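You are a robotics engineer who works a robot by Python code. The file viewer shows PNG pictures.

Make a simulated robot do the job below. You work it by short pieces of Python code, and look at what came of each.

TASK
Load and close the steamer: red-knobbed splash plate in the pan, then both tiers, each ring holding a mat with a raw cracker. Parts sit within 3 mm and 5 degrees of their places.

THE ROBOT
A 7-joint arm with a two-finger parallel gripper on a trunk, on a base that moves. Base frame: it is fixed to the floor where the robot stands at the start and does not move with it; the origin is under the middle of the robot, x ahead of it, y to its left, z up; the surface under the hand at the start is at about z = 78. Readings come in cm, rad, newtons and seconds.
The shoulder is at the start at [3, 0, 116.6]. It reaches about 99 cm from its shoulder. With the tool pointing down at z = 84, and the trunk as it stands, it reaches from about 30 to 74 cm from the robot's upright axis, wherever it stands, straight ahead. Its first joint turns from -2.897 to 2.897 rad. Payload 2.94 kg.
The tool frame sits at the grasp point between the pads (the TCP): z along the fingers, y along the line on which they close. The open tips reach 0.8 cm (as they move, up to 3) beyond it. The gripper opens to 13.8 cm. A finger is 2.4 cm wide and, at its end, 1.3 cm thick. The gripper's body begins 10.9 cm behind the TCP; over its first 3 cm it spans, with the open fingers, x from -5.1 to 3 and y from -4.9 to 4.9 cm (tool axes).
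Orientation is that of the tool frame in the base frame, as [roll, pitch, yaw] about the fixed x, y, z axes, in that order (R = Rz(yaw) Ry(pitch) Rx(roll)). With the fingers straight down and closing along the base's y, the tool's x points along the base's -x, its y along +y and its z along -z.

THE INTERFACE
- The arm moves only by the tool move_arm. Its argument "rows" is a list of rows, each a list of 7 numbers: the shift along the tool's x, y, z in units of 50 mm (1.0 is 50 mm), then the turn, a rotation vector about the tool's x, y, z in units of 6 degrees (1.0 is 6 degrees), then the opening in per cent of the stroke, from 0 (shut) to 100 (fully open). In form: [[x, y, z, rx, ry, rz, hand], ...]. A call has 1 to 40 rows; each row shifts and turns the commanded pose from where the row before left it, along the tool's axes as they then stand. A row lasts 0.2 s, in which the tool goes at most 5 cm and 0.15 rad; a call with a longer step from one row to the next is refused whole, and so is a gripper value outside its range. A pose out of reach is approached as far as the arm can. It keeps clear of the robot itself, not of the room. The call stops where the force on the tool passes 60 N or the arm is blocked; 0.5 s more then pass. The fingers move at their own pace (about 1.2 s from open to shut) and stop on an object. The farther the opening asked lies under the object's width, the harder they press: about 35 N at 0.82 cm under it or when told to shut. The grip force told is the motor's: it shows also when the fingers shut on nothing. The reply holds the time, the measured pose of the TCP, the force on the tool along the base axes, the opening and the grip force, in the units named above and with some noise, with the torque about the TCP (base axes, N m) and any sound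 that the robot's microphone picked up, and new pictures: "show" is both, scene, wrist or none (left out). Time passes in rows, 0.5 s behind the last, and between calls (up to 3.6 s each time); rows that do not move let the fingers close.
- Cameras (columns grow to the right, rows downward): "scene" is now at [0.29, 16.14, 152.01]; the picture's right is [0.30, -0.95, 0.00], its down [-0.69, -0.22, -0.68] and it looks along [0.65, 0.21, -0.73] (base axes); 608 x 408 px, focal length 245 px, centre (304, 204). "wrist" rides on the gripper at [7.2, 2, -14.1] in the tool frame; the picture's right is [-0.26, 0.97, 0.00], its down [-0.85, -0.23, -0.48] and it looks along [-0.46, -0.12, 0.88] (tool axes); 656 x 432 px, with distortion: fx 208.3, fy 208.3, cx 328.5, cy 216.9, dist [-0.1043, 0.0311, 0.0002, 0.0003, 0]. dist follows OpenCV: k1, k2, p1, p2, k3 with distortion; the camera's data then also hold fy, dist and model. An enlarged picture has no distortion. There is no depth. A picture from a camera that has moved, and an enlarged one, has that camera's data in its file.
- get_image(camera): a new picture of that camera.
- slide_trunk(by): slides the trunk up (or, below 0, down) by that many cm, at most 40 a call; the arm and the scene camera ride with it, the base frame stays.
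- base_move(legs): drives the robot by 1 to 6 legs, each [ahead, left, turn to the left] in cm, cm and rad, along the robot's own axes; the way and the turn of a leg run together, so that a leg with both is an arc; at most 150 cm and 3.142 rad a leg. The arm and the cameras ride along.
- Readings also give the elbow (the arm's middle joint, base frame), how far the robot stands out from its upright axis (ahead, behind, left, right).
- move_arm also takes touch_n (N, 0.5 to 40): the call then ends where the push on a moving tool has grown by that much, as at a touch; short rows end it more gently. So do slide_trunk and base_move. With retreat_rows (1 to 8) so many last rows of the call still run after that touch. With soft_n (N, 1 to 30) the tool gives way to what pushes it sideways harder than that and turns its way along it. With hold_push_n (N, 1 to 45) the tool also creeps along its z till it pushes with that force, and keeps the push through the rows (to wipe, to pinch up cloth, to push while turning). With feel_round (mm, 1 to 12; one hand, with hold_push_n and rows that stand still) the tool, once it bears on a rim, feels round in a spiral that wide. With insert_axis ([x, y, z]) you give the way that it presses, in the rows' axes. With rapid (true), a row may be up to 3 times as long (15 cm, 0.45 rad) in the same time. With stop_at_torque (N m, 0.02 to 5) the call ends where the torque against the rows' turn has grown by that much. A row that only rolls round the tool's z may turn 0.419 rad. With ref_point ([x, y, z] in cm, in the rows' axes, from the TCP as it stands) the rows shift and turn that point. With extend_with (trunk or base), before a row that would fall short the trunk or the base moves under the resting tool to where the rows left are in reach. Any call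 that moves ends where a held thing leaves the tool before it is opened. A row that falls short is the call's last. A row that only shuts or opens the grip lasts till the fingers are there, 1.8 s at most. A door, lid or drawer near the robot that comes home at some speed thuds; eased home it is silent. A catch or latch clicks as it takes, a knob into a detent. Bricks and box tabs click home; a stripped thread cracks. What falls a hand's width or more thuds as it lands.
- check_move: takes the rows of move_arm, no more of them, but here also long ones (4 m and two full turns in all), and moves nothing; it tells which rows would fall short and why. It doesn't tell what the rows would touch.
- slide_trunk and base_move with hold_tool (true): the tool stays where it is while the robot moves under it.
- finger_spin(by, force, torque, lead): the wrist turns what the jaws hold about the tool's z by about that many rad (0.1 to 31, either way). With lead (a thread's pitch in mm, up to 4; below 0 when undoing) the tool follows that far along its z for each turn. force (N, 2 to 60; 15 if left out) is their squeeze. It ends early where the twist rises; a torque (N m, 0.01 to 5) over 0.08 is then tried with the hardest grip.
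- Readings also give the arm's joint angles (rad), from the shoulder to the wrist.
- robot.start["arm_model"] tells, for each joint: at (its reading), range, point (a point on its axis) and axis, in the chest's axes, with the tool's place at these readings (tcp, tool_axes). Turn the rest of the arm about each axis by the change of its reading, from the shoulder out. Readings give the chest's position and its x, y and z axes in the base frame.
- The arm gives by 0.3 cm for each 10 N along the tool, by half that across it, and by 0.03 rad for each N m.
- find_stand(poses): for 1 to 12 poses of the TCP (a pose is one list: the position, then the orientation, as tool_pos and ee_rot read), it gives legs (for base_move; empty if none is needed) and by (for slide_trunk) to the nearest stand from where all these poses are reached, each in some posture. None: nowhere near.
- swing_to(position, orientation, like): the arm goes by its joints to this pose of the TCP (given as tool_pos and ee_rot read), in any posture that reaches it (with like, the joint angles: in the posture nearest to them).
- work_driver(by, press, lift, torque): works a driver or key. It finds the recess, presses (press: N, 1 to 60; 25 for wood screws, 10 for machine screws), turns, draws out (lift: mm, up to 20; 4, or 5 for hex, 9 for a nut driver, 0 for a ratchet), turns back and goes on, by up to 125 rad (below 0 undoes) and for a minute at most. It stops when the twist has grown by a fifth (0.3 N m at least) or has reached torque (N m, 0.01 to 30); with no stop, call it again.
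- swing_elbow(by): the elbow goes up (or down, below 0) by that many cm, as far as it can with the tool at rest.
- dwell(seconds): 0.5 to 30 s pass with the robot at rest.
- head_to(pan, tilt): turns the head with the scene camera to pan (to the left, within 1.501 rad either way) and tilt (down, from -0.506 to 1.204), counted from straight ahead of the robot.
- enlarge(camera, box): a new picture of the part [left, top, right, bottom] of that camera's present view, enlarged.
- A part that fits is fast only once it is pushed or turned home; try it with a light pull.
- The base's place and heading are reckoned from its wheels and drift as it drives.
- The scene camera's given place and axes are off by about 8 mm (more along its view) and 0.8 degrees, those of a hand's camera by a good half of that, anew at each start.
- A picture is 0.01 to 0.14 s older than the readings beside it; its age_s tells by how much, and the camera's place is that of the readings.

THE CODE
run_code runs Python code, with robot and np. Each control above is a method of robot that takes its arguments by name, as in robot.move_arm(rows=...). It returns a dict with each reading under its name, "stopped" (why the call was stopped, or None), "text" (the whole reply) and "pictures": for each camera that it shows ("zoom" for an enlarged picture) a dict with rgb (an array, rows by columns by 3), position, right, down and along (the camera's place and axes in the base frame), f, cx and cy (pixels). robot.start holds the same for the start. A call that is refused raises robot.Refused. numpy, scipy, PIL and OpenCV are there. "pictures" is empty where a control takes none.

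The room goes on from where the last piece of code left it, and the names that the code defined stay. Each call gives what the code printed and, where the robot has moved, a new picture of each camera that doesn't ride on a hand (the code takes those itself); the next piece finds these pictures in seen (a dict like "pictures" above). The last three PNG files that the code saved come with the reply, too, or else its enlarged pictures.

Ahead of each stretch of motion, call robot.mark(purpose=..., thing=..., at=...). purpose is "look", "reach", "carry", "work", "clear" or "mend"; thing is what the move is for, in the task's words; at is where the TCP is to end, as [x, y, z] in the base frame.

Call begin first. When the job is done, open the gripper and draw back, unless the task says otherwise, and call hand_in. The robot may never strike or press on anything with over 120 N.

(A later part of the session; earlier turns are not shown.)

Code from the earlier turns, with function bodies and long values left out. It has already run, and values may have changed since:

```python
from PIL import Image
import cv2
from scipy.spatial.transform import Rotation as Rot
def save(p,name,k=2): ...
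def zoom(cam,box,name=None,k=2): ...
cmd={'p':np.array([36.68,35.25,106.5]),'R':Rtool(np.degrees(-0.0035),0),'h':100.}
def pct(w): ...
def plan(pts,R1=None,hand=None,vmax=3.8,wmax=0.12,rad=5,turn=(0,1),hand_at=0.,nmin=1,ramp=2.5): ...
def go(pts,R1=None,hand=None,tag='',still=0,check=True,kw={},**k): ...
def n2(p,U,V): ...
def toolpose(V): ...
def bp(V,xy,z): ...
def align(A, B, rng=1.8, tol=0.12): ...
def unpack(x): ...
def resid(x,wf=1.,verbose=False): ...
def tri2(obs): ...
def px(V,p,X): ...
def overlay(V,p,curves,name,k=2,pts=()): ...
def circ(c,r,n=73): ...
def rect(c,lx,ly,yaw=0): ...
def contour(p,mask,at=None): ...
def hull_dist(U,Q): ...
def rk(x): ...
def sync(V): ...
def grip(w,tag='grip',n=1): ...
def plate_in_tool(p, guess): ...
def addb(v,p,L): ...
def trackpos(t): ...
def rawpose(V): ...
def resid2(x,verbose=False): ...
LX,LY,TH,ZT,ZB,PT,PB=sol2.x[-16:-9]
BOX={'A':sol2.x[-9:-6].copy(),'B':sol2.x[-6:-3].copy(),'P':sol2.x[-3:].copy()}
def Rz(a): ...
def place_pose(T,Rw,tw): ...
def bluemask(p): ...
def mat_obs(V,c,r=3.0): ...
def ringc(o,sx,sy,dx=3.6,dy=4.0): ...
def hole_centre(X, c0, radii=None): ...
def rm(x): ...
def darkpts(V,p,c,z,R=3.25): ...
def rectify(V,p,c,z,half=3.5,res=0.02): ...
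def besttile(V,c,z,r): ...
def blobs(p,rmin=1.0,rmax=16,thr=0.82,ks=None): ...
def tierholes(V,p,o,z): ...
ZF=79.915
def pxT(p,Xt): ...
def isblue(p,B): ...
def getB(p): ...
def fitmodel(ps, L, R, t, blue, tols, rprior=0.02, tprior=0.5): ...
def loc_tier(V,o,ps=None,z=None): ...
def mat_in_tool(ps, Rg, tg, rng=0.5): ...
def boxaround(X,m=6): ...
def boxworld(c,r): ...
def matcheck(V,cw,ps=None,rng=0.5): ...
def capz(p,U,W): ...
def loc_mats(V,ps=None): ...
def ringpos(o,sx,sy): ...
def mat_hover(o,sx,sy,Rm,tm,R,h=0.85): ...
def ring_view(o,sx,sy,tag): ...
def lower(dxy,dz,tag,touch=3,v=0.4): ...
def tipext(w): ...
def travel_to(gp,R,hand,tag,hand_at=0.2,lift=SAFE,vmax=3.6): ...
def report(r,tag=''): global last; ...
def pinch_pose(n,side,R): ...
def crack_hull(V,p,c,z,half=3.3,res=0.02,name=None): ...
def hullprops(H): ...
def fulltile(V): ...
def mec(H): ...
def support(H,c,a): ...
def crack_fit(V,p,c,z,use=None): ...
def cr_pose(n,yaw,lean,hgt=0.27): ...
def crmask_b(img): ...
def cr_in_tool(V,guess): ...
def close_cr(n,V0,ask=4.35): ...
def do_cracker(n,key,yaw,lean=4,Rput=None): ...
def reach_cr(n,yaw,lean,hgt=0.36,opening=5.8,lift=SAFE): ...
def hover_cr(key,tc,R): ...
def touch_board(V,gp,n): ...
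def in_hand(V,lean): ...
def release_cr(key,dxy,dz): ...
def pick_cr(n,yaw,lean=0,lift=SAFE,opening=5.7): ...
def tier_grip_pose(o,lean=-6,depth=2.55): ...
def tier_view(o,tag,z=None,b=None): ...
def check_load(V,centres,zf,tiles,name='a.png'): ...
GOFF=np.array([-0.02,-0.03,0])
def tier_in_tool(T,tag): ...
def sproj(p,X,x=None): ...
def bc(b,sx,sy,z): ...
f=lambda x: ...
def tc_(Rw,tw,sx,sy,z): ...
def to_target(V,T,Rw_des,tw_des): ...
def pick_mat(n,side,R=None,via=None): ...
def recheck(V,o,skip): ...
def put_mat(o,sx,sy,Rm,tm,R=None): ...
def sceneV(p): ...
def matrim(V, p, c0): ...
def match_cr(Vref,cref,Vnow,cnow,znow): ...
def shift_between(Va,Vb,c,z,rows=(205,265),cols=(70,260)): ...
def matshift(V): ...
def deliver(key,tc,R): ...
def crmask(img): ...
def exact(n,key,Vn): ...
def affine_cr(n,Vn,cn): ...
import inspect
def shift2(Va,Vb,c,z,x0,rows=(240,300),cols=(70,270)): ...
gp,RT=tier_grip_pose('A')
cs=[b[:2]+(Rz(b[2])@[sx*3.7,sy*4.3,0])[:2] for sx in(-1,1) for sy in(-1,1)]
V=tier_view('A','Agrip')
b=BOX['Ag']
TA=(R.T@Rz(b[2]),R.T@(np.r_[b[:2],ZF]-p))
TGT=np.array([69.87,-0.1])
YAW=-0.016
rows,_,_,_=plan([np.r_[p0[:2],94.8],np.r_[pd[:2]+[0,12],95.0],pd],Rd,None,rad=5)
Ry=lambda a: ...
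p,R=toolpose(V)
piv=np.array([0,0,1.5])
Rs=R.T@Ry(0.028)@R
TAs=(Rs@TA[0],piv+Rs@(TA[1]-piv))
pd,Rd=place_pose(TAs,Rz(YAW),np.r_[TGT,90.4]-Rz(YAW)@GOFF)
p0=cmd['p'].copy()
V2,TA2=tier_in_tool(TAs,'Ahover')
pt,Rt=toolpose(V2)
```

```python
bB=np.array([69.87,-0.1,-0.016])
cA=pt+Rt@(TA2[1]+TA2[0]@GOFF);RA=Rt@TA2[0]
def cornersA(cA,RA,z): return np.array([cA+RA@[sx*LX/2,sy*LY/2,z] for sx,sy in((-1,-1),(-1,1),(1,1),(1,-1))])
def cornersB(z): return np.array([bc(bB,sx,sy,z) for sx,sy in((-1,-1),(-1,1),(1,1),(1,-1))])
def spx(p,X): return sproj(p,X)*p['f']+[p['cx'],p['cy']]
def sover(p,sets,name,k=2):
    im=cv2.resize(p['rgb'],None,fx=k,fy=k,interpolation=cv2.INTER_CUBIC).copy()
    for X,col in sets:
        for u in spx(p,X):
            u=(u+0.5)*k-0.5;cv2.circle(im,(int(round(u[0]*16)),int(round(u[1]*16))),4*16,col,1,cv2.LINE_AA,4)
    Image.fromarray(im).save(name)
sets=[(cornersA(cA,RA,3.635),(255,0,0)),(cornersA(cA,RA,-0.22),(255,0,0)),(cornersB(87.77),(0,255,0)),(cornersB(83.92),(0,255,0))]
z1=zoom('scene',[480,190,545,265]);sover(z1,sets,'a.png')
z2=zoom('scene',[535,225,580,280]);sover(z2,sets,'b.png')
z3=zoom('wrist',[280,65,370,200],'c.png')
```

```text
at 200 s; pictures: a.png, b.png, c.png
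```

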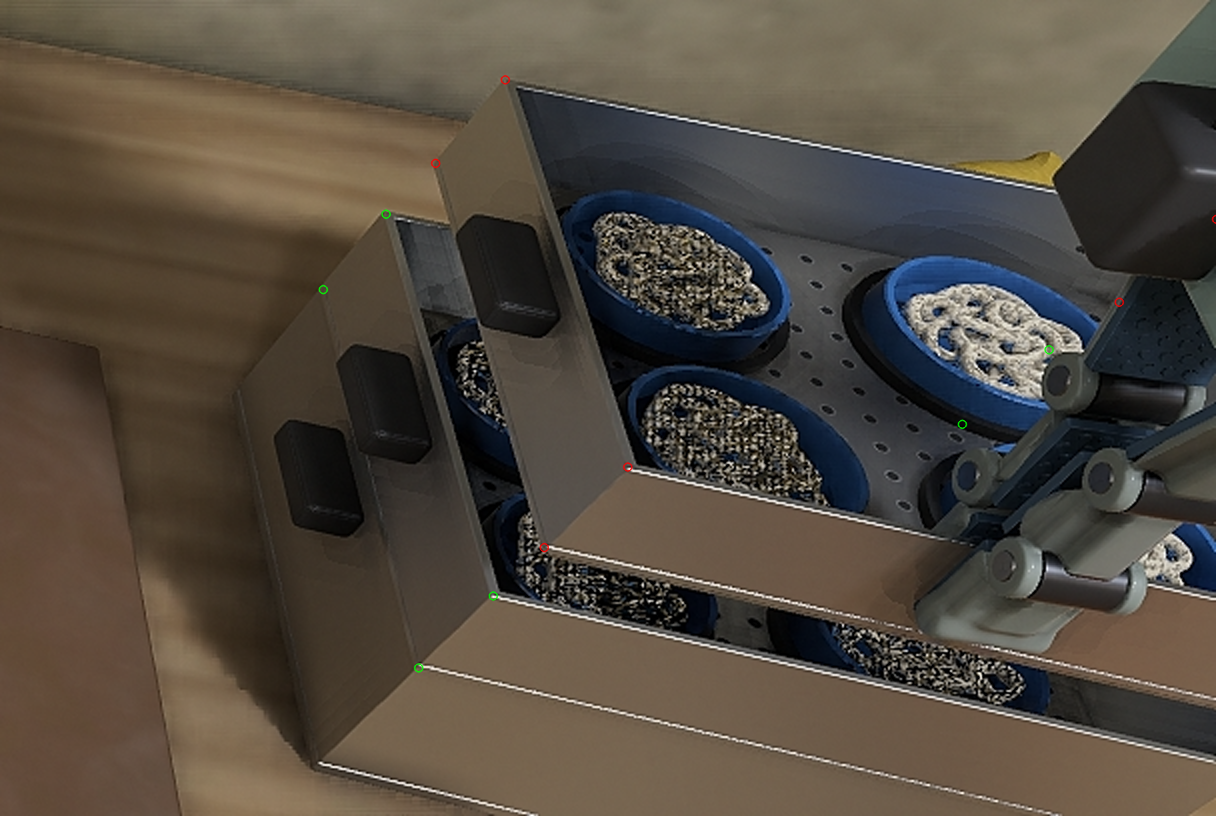

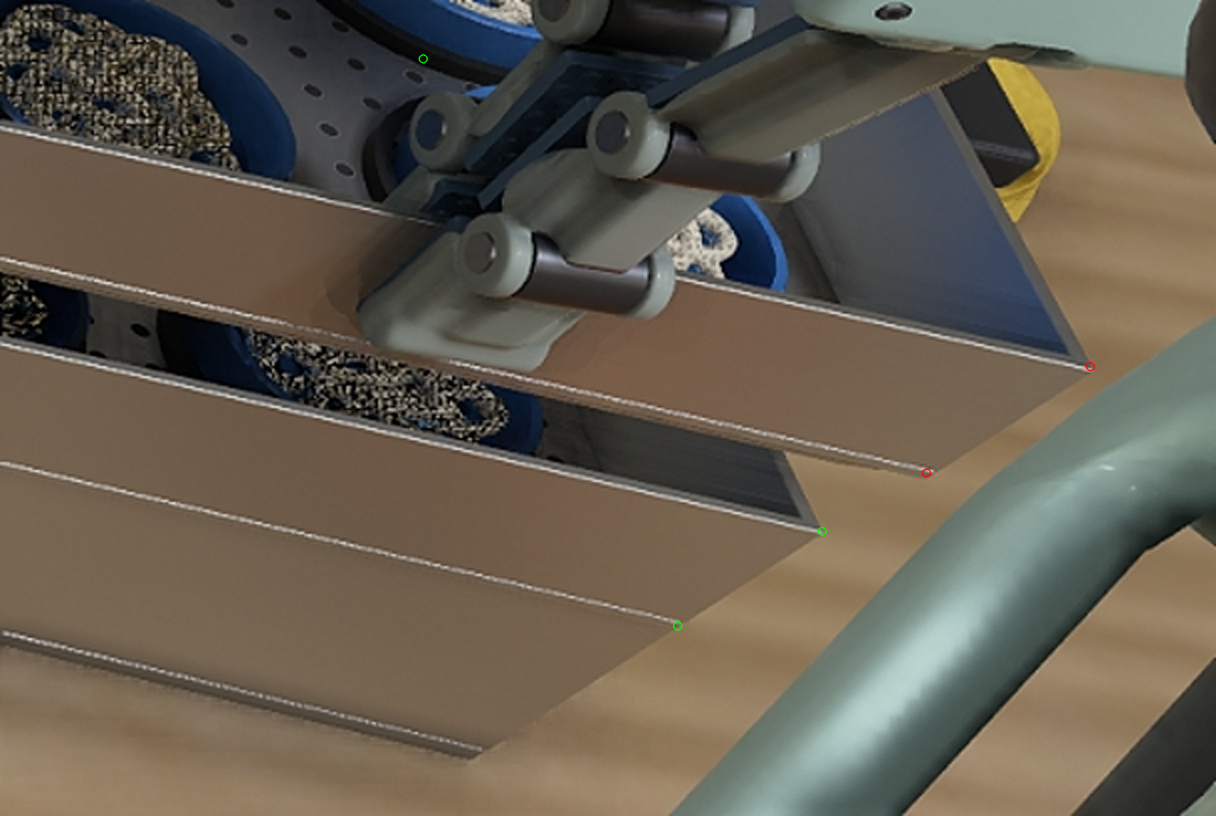

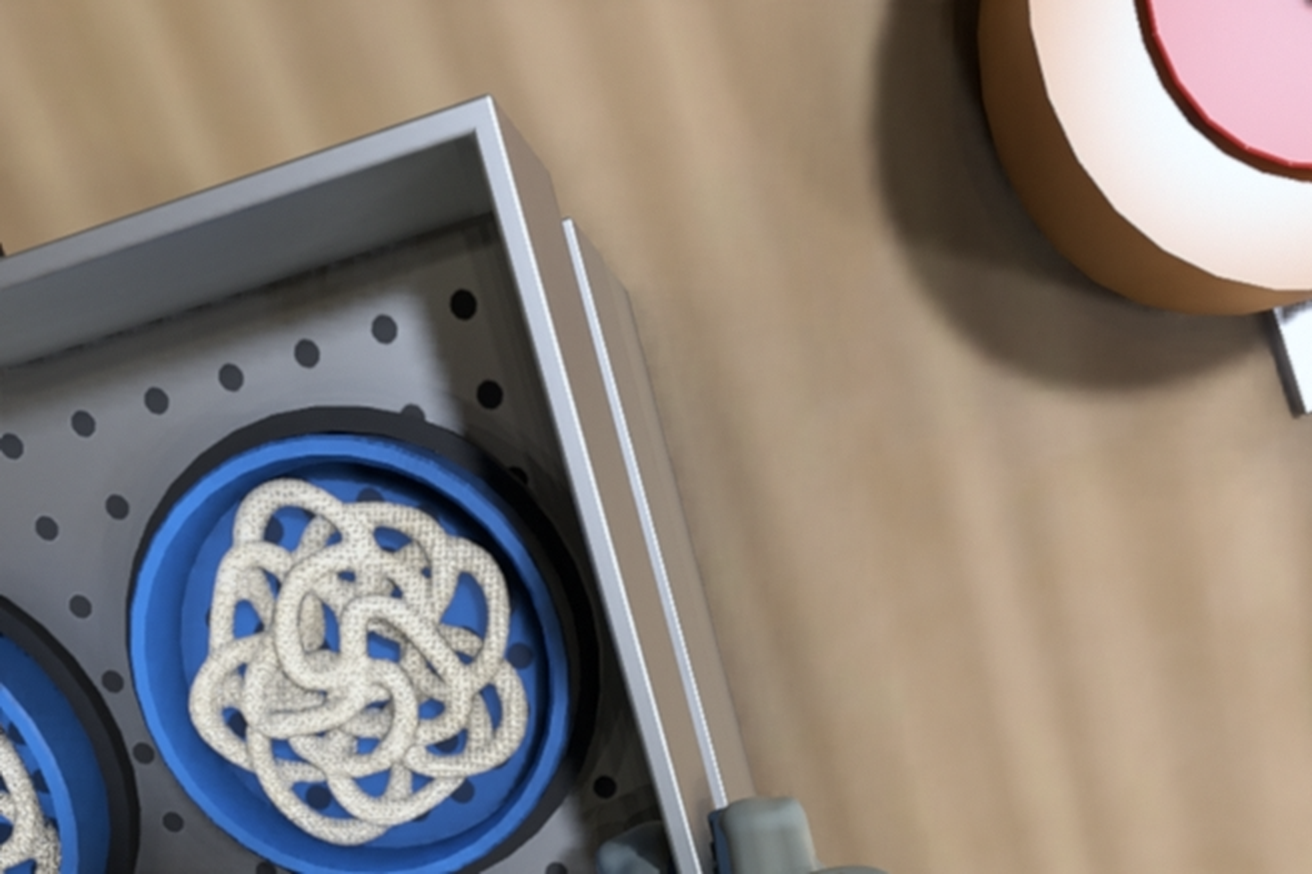

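```python
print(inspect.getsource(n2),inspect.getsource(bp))
print('B corner',bp(V2,n2(z3,570,218),87.77),cornersB(87.77)[0])
print('A corner',bp(V2,n2(z3,490,95),cornersA(cA,RA,3.635)[0][2]),cornersA(cA,RA,3.635)[0])
print('B edge',bp(V2,n2(z3,726,803),87.77))
pd,Rd=to_target(V2,TA2,Rz(YAW),np.r_[TGT,89.3]-Rz(YAW)@GOFF);print(pd,pd-cmd['p'],Rot.from_matrix(Rd@cmd['R'].T).as_rotvec())
```

```text
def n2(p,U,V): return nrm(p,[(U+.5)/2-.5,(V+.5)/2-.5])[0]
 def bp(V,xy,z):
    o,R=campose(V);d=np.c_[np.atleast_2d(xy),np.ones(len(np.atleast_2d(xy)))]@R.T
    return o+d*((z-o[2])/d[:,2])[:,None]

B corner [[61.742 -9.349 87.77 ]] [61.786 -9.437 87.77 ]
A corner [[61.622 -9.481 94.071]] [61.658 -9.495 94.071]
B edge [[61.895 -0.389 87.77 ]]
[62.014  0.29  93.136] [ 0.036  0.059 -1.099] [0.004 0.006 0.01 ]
at 200 s; pictures: none, as the robot has not moved
```

```python
robot.mark(purpose='carry',thing='second tier onto the first',at=list(pd+[0,0.05,-1.4]))
go([pd+[0,0.05,0]],Rd,tag='near',vmax=0.5,ramp=1,kw=dict(touch_n=4))
V3,TA3=tier_in_tool(TA2,'Anear')
pt,Rt=toolpose(V3);cA=pt+Rt@(TA3[1]+TA3[0]@GOFF);RA=Rt@TA3[0]
print('tier centre',cA,'rot',1000*Rot.from_matrix(RA).as_rotvec())
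sets=[(cornersA(cA,RA,3.635),(255,0,0)),(cornersA(cA,RA,-0.22),(255,0,0)),(cornersB(87.77),(0,255,0)),(cornersB(83.92),(0,255,0))]
z1=zoom('scene',[480,200,530,265]);sover(z1,sets,'a.png')
z2=zoom('scene',[535,235,580,275]);sover(z2,sets,'b.png')
z3=zoom('wrist',[280,65,370,200],'c.png')
```

```text
[near] t=201.0 pos=[61.84  0.44 93.15] err=[-0.17  0.1   0.01] F=[-0.2, -0.1, -4.7] w=0.28 gf=32.3 j4=0.813 stop=None []
  tier in tool n=102 e=0.20 [-0.239 -7.838  4.031] turn since (mrad, world) [ 0. -0.  0.]
tier centre [69.879  0.036 89.359] rot [  2.44   -1.541 -17.03 ]
at 201 s; pictures: scene, a.png, b.png, c.png
```

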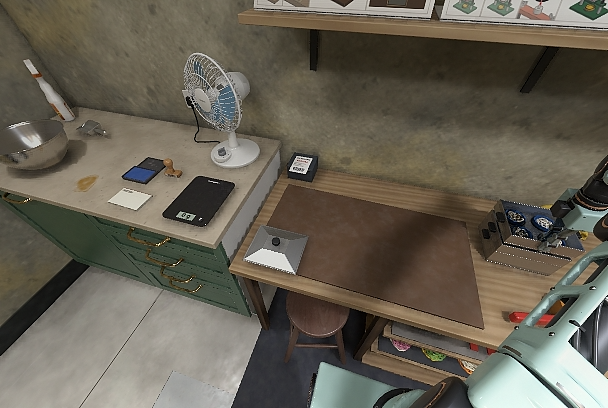

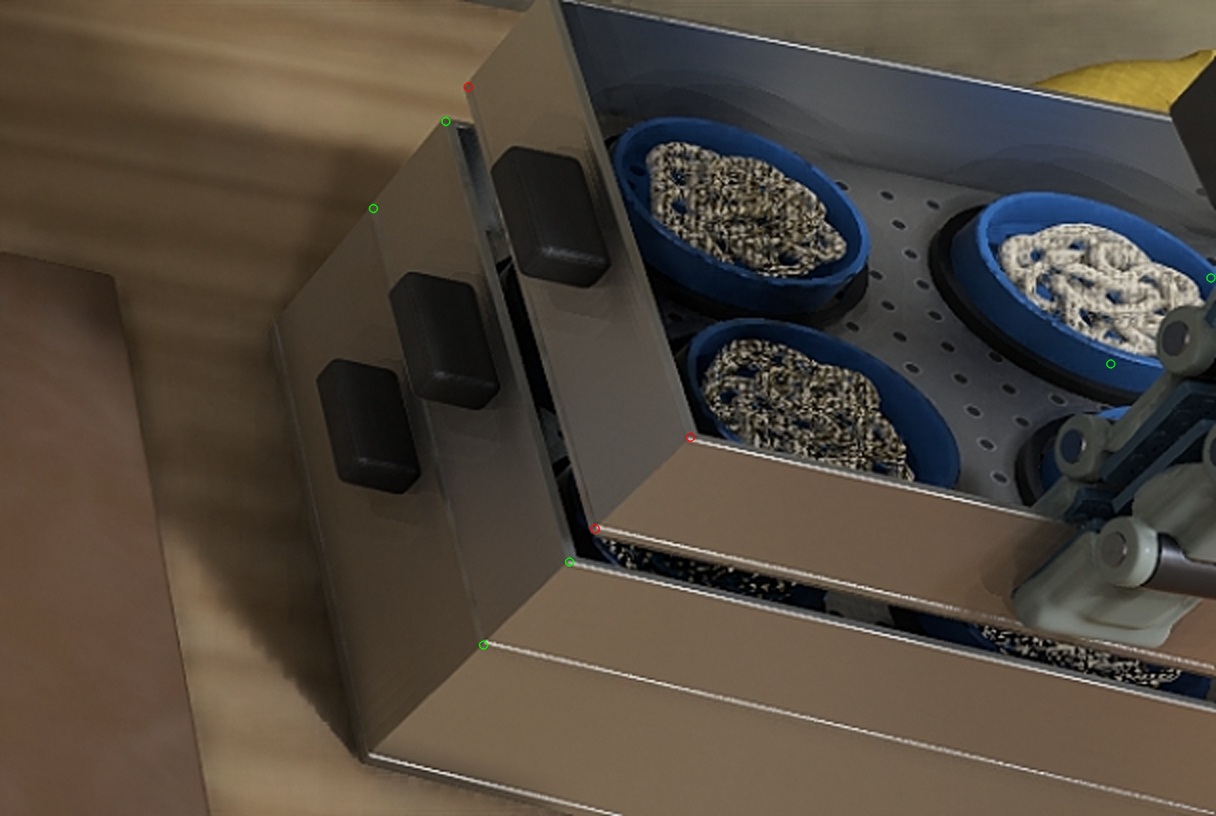

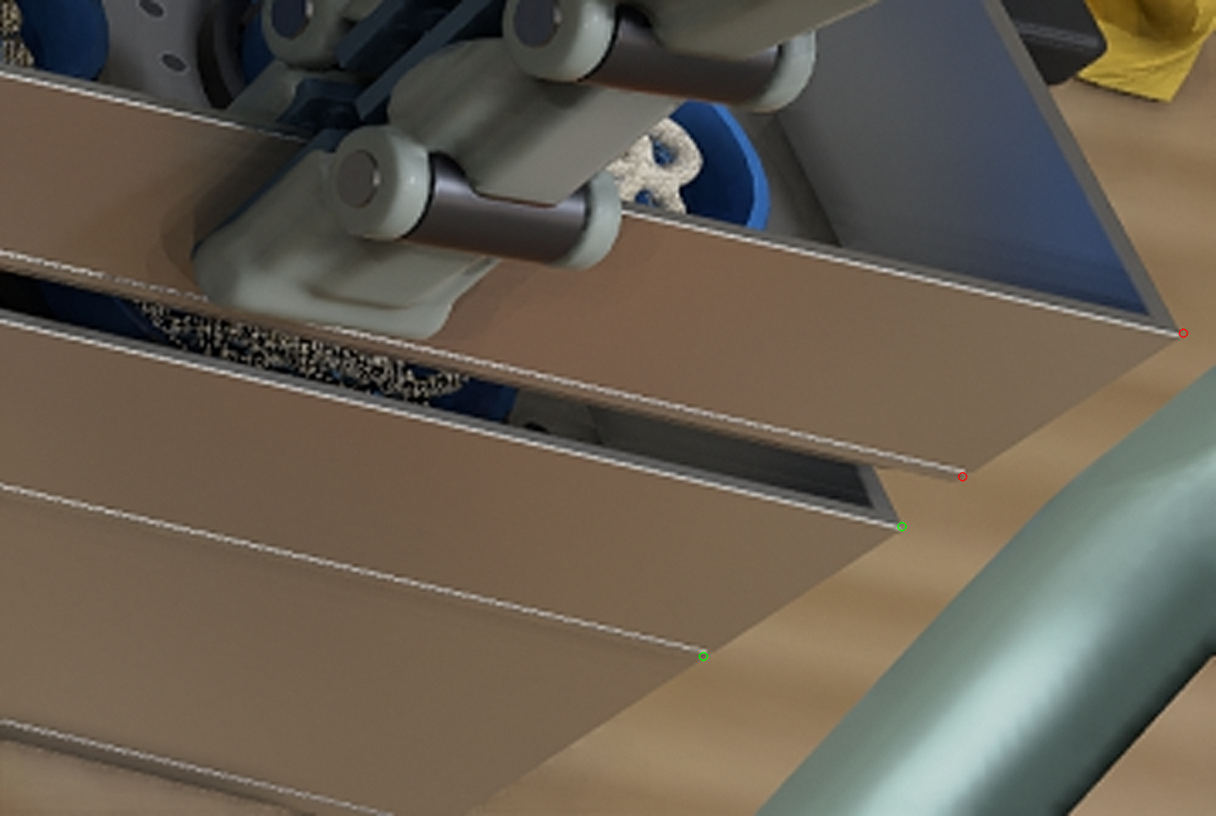

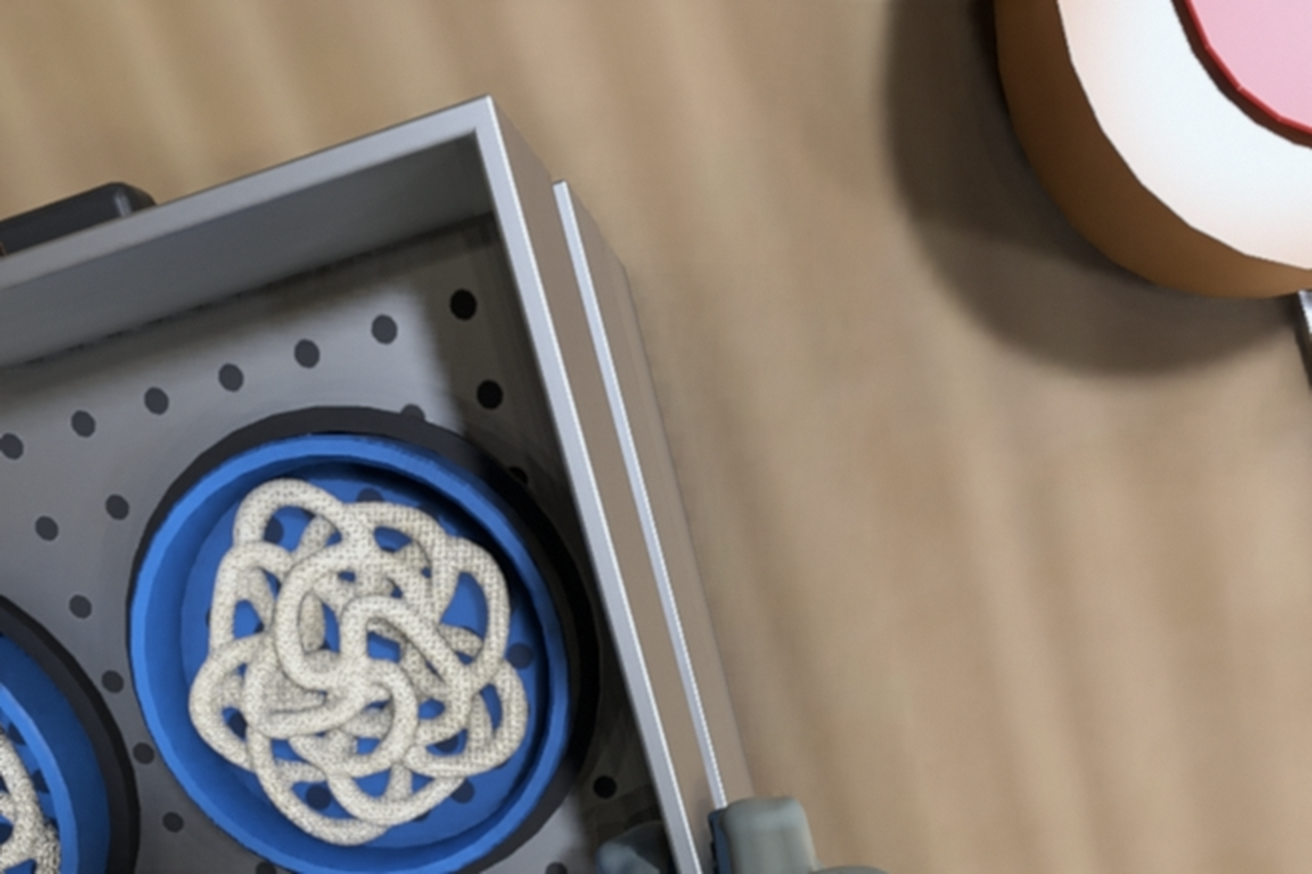

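```python
cb=bp(V3,n2(z3,565,181),87.77)[0];ca=bp(V3,n2(z3,490,95),cornersA(cA,RA,3.635)[0][2])[0]
caB=ca+RA@[0,0,-4.6];print('B corner',cb,'A corner at skirt',caB,'diff',cb-caB)
dxy=np.clip((cb-caB)[:2]*[0.5,0.6],-0.1,0.1);print(dxy)
r=lower(dxy,1.65,'seatA',touch=4,v=0.4)
r2=robot.dwell(seconds=0.5);print(r2['text'][:400])
V4,TA4=tier_in_tool(TA3,'Aseat')
pt,Rt=toolpose(V4);cA=pt+Rt@(TA4[1]+TA4[0]@GOFF);RA=Rt@TA4[0]
print('tier centre',cA,'rot',1000*Rot.from_matrix(RA).as_rotvec())
z1=zoom('scene',[480,200,530,265],'a.png')
z2=zoom('scene',[535,235,580,275],'b.png')
z3=zoom('wrist',[280,65,370,200],'c.png')
```

```text
B corner [61.673 -9.365 87.77 ] A corner at skirt [61.75  -9.279 88.358] diff [-0.076 -0.086 -0.588]
[-0.038 -0.052]
[seatA] t=202.8 pos=[61.87  0.16 91.97] err=[-0.11 -0.13  0.48] F=[-0.4, -0.9, -2.8] w=0.34 gf=32.5 j4=0.817 stop=stopped in row 6: the force on the tool changed by as much a []
time: 203.3
tool_pos: [61.9, 0.12, 91.97]
ee_rot: [-3.115, -0.103, -1.586]
wrist_force: [-1.5, 0.0, -1.2]
mean force: [-1.23, -0.4, -1.96]
torque: [-0.17, 0.32, -0.01]
width: 0.28
grasp_force: 32.7
joint angles: [0.693, 1.152, 0.291, 0.806, -0.374, 1.145, -1.995]
elbow: [31.6, 19.51, 128.32]
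trunk travel left (down, up): [-38.7, 6.7]
robot x, y, heading: [1.46, 40.58, -0.005]
stands out: [64.9, 28
  tier in tool n=102 e=0.20 [-0.239 -7.839  4.031] turn since (mrad, world) [-1. -0.  0.]
tier centre [69.91  -0.094 88.184] rot [  0.692  -2.48  -16.003]
at 203 s; pictures: scene, a.png, b.png, c.png
```

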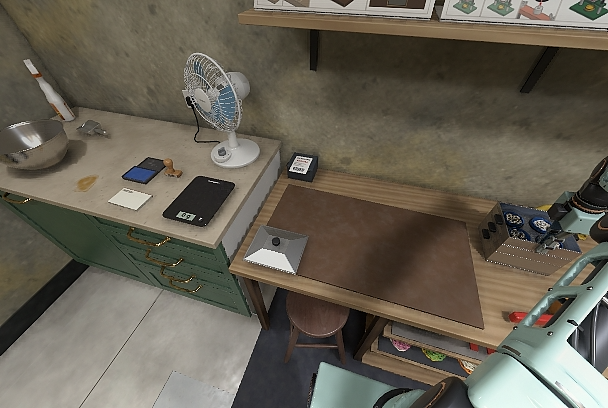

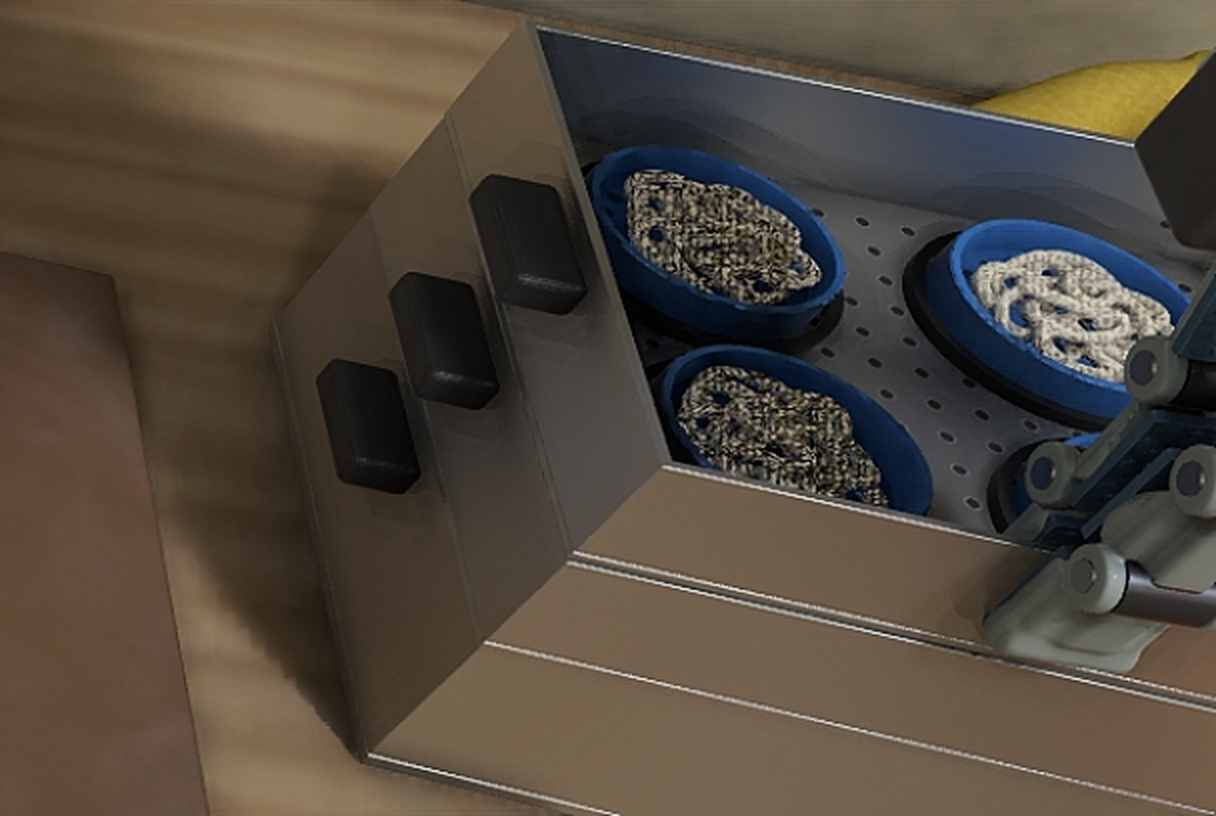

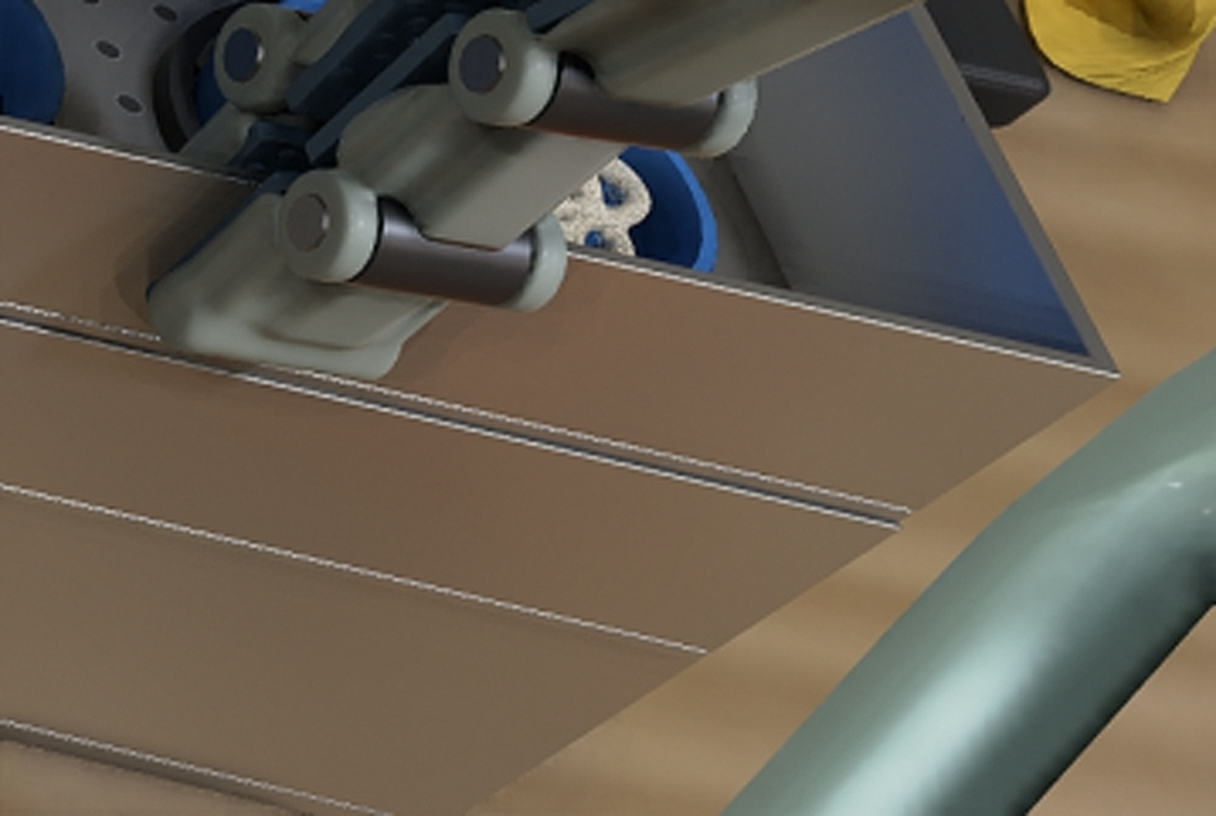

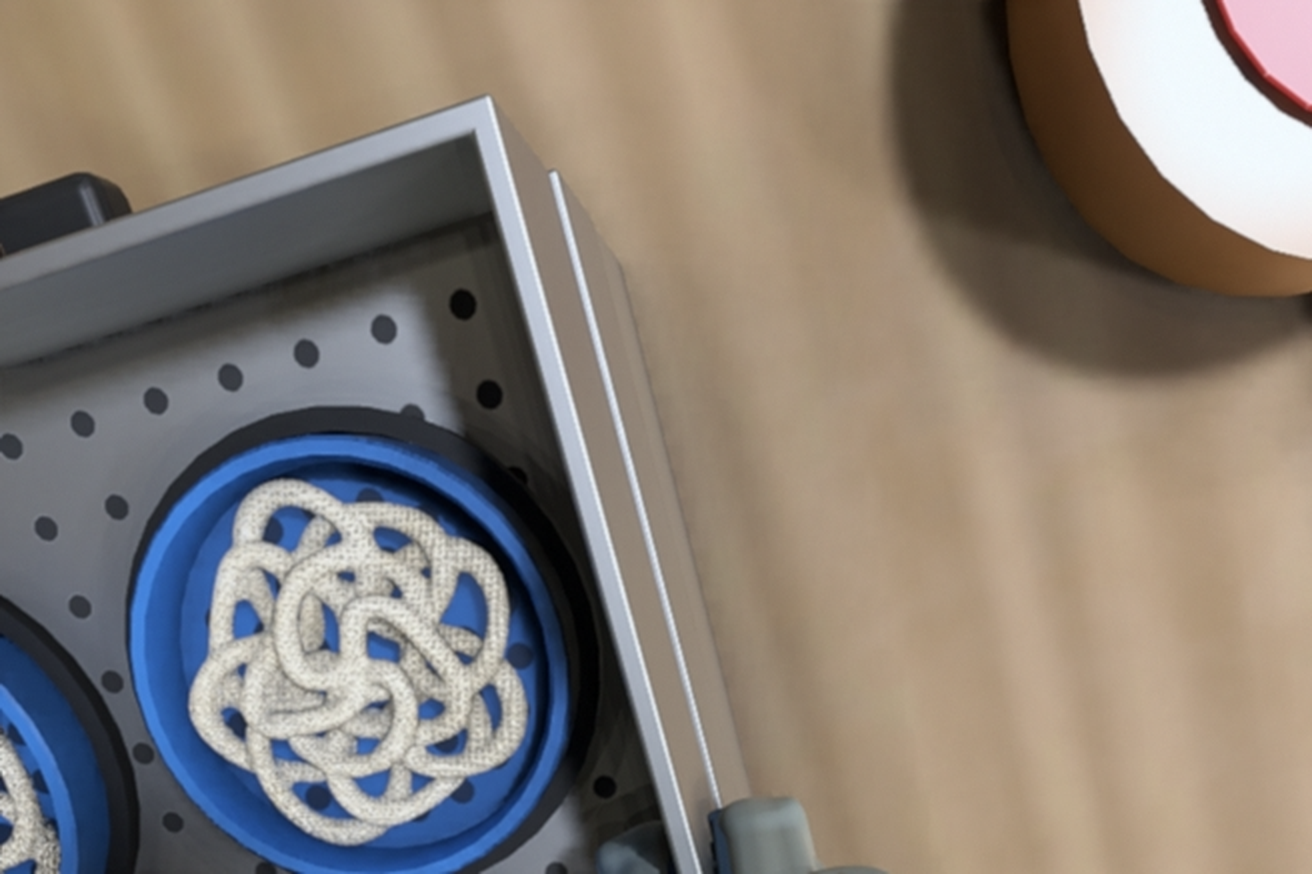

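```python
r=lower([-0.08,0.0],0.42,'seatA2',touch=5,v=0.2)
V4,TA4=tier_in_tool(TA4,'Aseat2')
pt,Rt=toolpose(V4);cA=pt+Rt@(TA4[1]+TA4[0]@GOFF);RA=Rt@TA4[0]
print('tier centre',cA,'rot',1000*Rot.from_matrix(RA).as_rotvec());print(r['text'][:330])
z1=zoom('scene',[480,200,530,265],'a.png')
z2=zoom('scene',[535,235,580,275],'b.png')
z3=zoom('wrist',[280,65,370,200],'c.png')
```

```text
[seatA2] t=204.6 pos=[61.99  0.24 91.96] err=[ 0.09 -0.05  0.41] F=[0.6, -0.9, -2.6] w=0.28 gf=31.8 j4=0.824 stop=stopped in row 4: the force on the tool changed by as much a []
  tier in tool n=103 e=0.21 [-0.24  -7.839  4.03 ] turn since (mrad, world) [1. 0. 0.]
tier centre [69.876 -0.103 88.223] rot [ -0.333  -6.462 -14.159]
time: 204.6
tool_pos: [61.99, 0.24, 91.96]
ee_rot: [-3.11, -0.105, -1.586]
wrist_force: [0.6, -0.9, -2.6]
torque: [-0.06, 0.25, -0.01]
width: 0.28
grasp_force: 31.8
joint angles: [0.698, 1.145, 0.293, 0.824, -0.374, 1.131, -1.993]
elbow: [31.47, 19.31, 128.65]
joints allow a turn about the tool's z of: [5.411, -1.047]
trunk trav
at 205 s; pictures: scene, a.png, b.png, c.png
```

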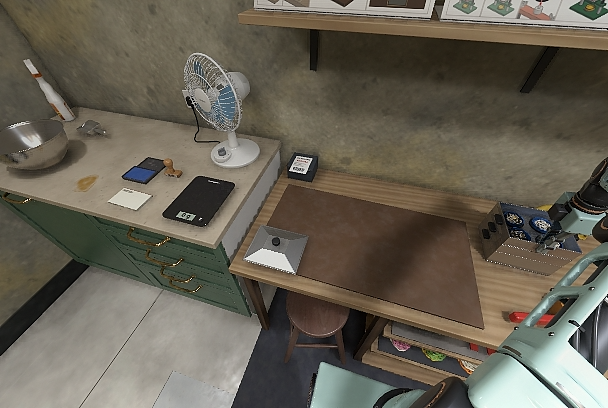

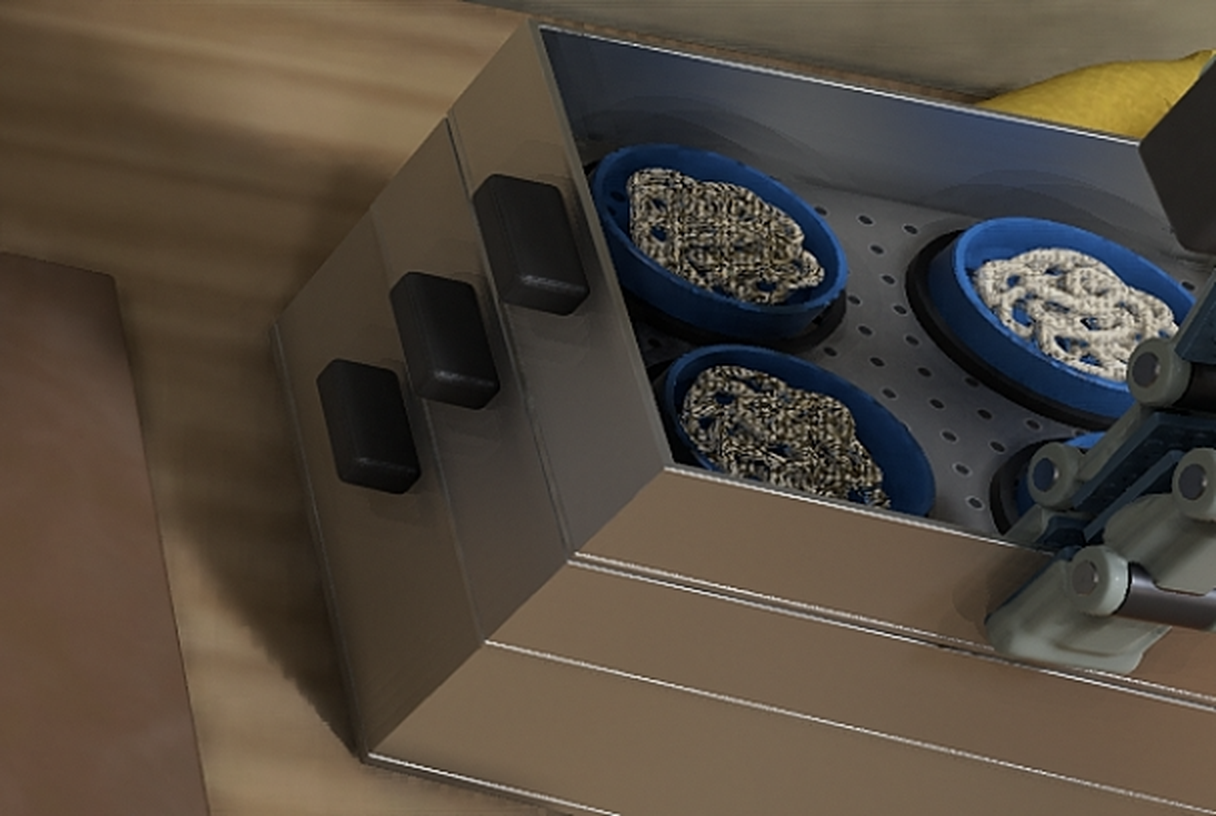

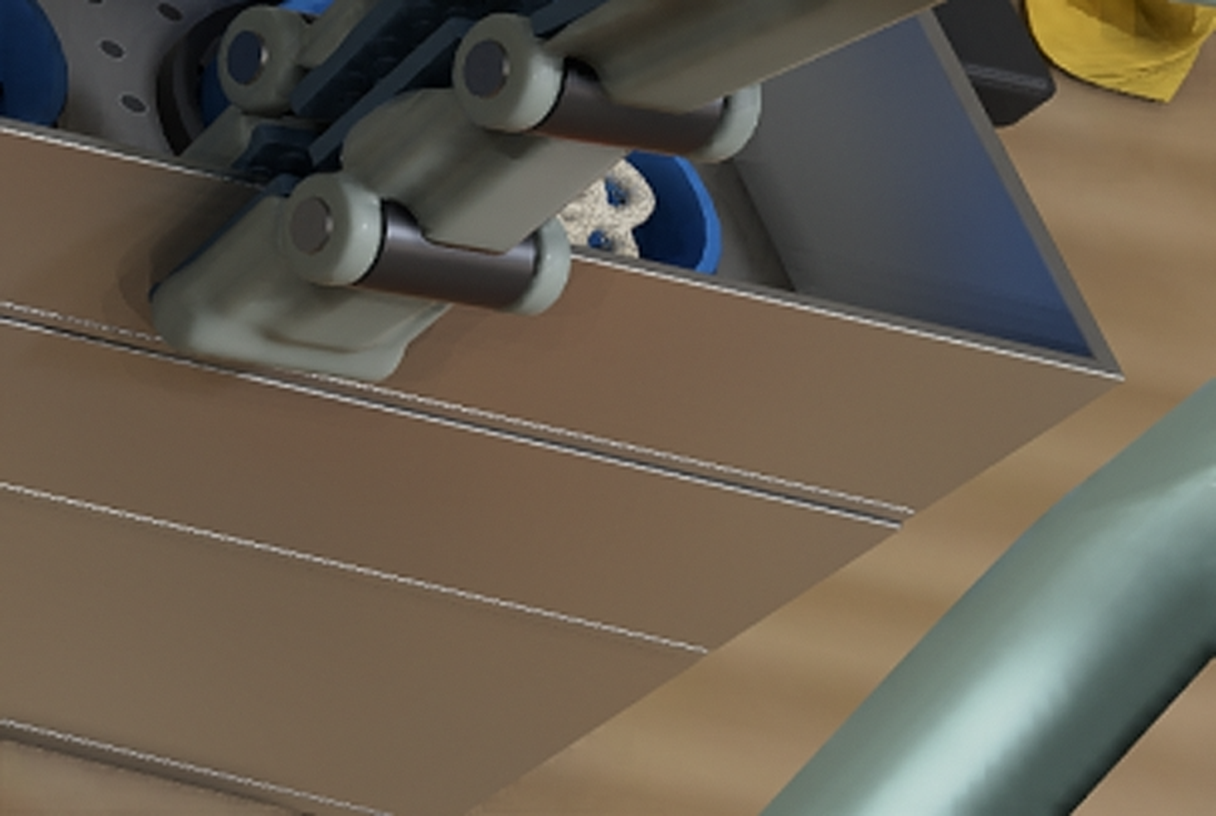

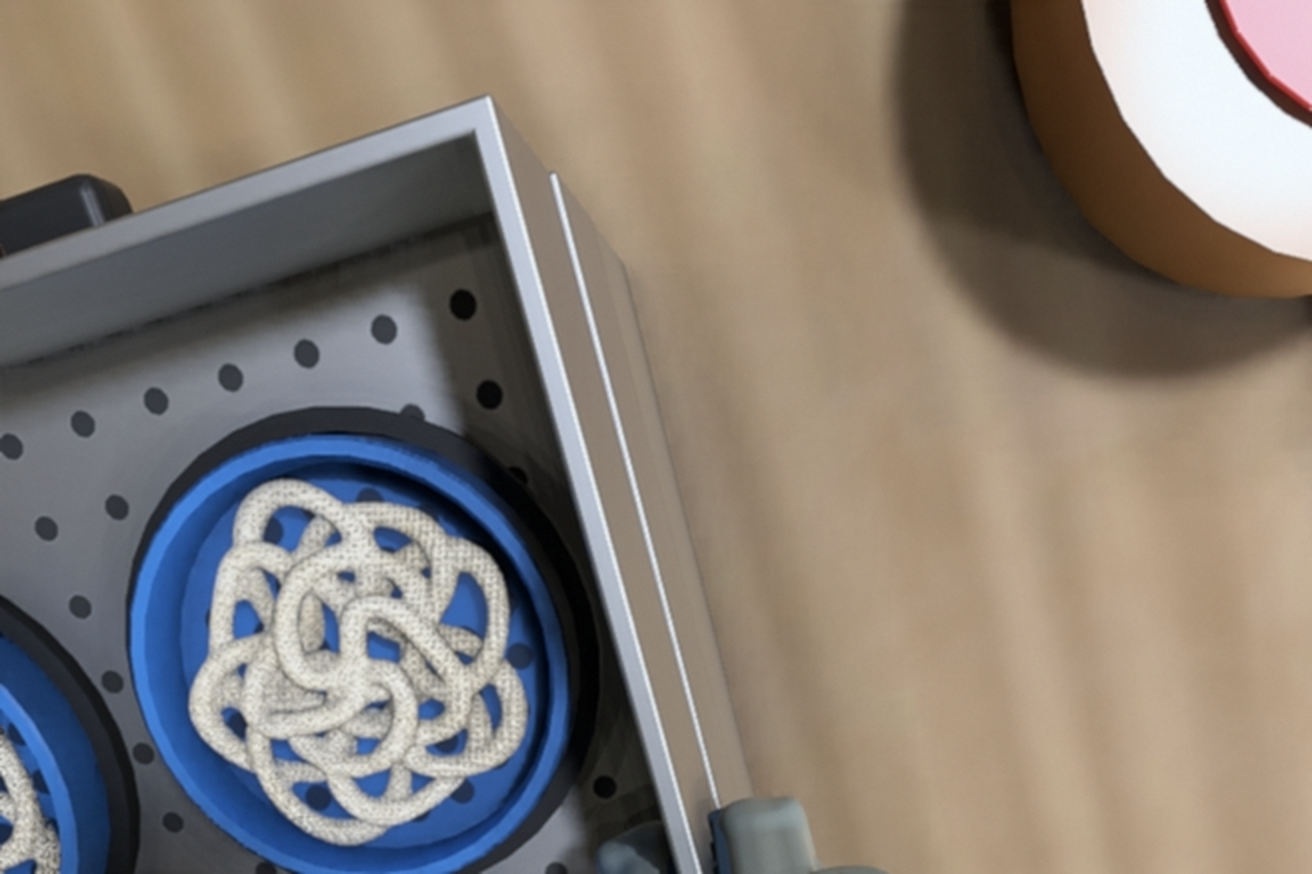

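```python
robot.mark(purpose='clear',thing='second tier',at=list(cmd['p']))
grip(1.5,'openA')
V5,TA5=tier_in_tool(TA4,'Afree')
pt,Rt=toolpose(V5);cA=pt+Rt@(TA5[1]+TA5[0]@GOFF);RA=Rt@TA5[0]
print('tier centre',cA,'rot',1000*Rot.from_matrix(RA).as_rotvec())
z1=zoom('scene',[480,200,530,265],'a.png')
z2=zoom('scene',[535,235,580,275],'b.png')
zl=zoom('scene',[235,215,320,285],'c.png')
```

```text
[openA] t=205.1 pos=[61.74  0.28 92.11] err=[-0.16 -0.01  0.15] F=[-0.1, -0.7, -0.6] w=1.47 gf=0.1 j4=0.812 stop=None ['mean force: [0.24, 0.24, -0.39]']
  tier in tool n=101 e=0.22 [-0.274 -7.953  3.994] turn since (mrad, world) [ 3. -5. -1.]
tier centre [69.853 -0.022 88.145] rot [  0.043  -1.21  -14.706]
at 205 s; pictures: scene, a.png, b.png, c.png
```

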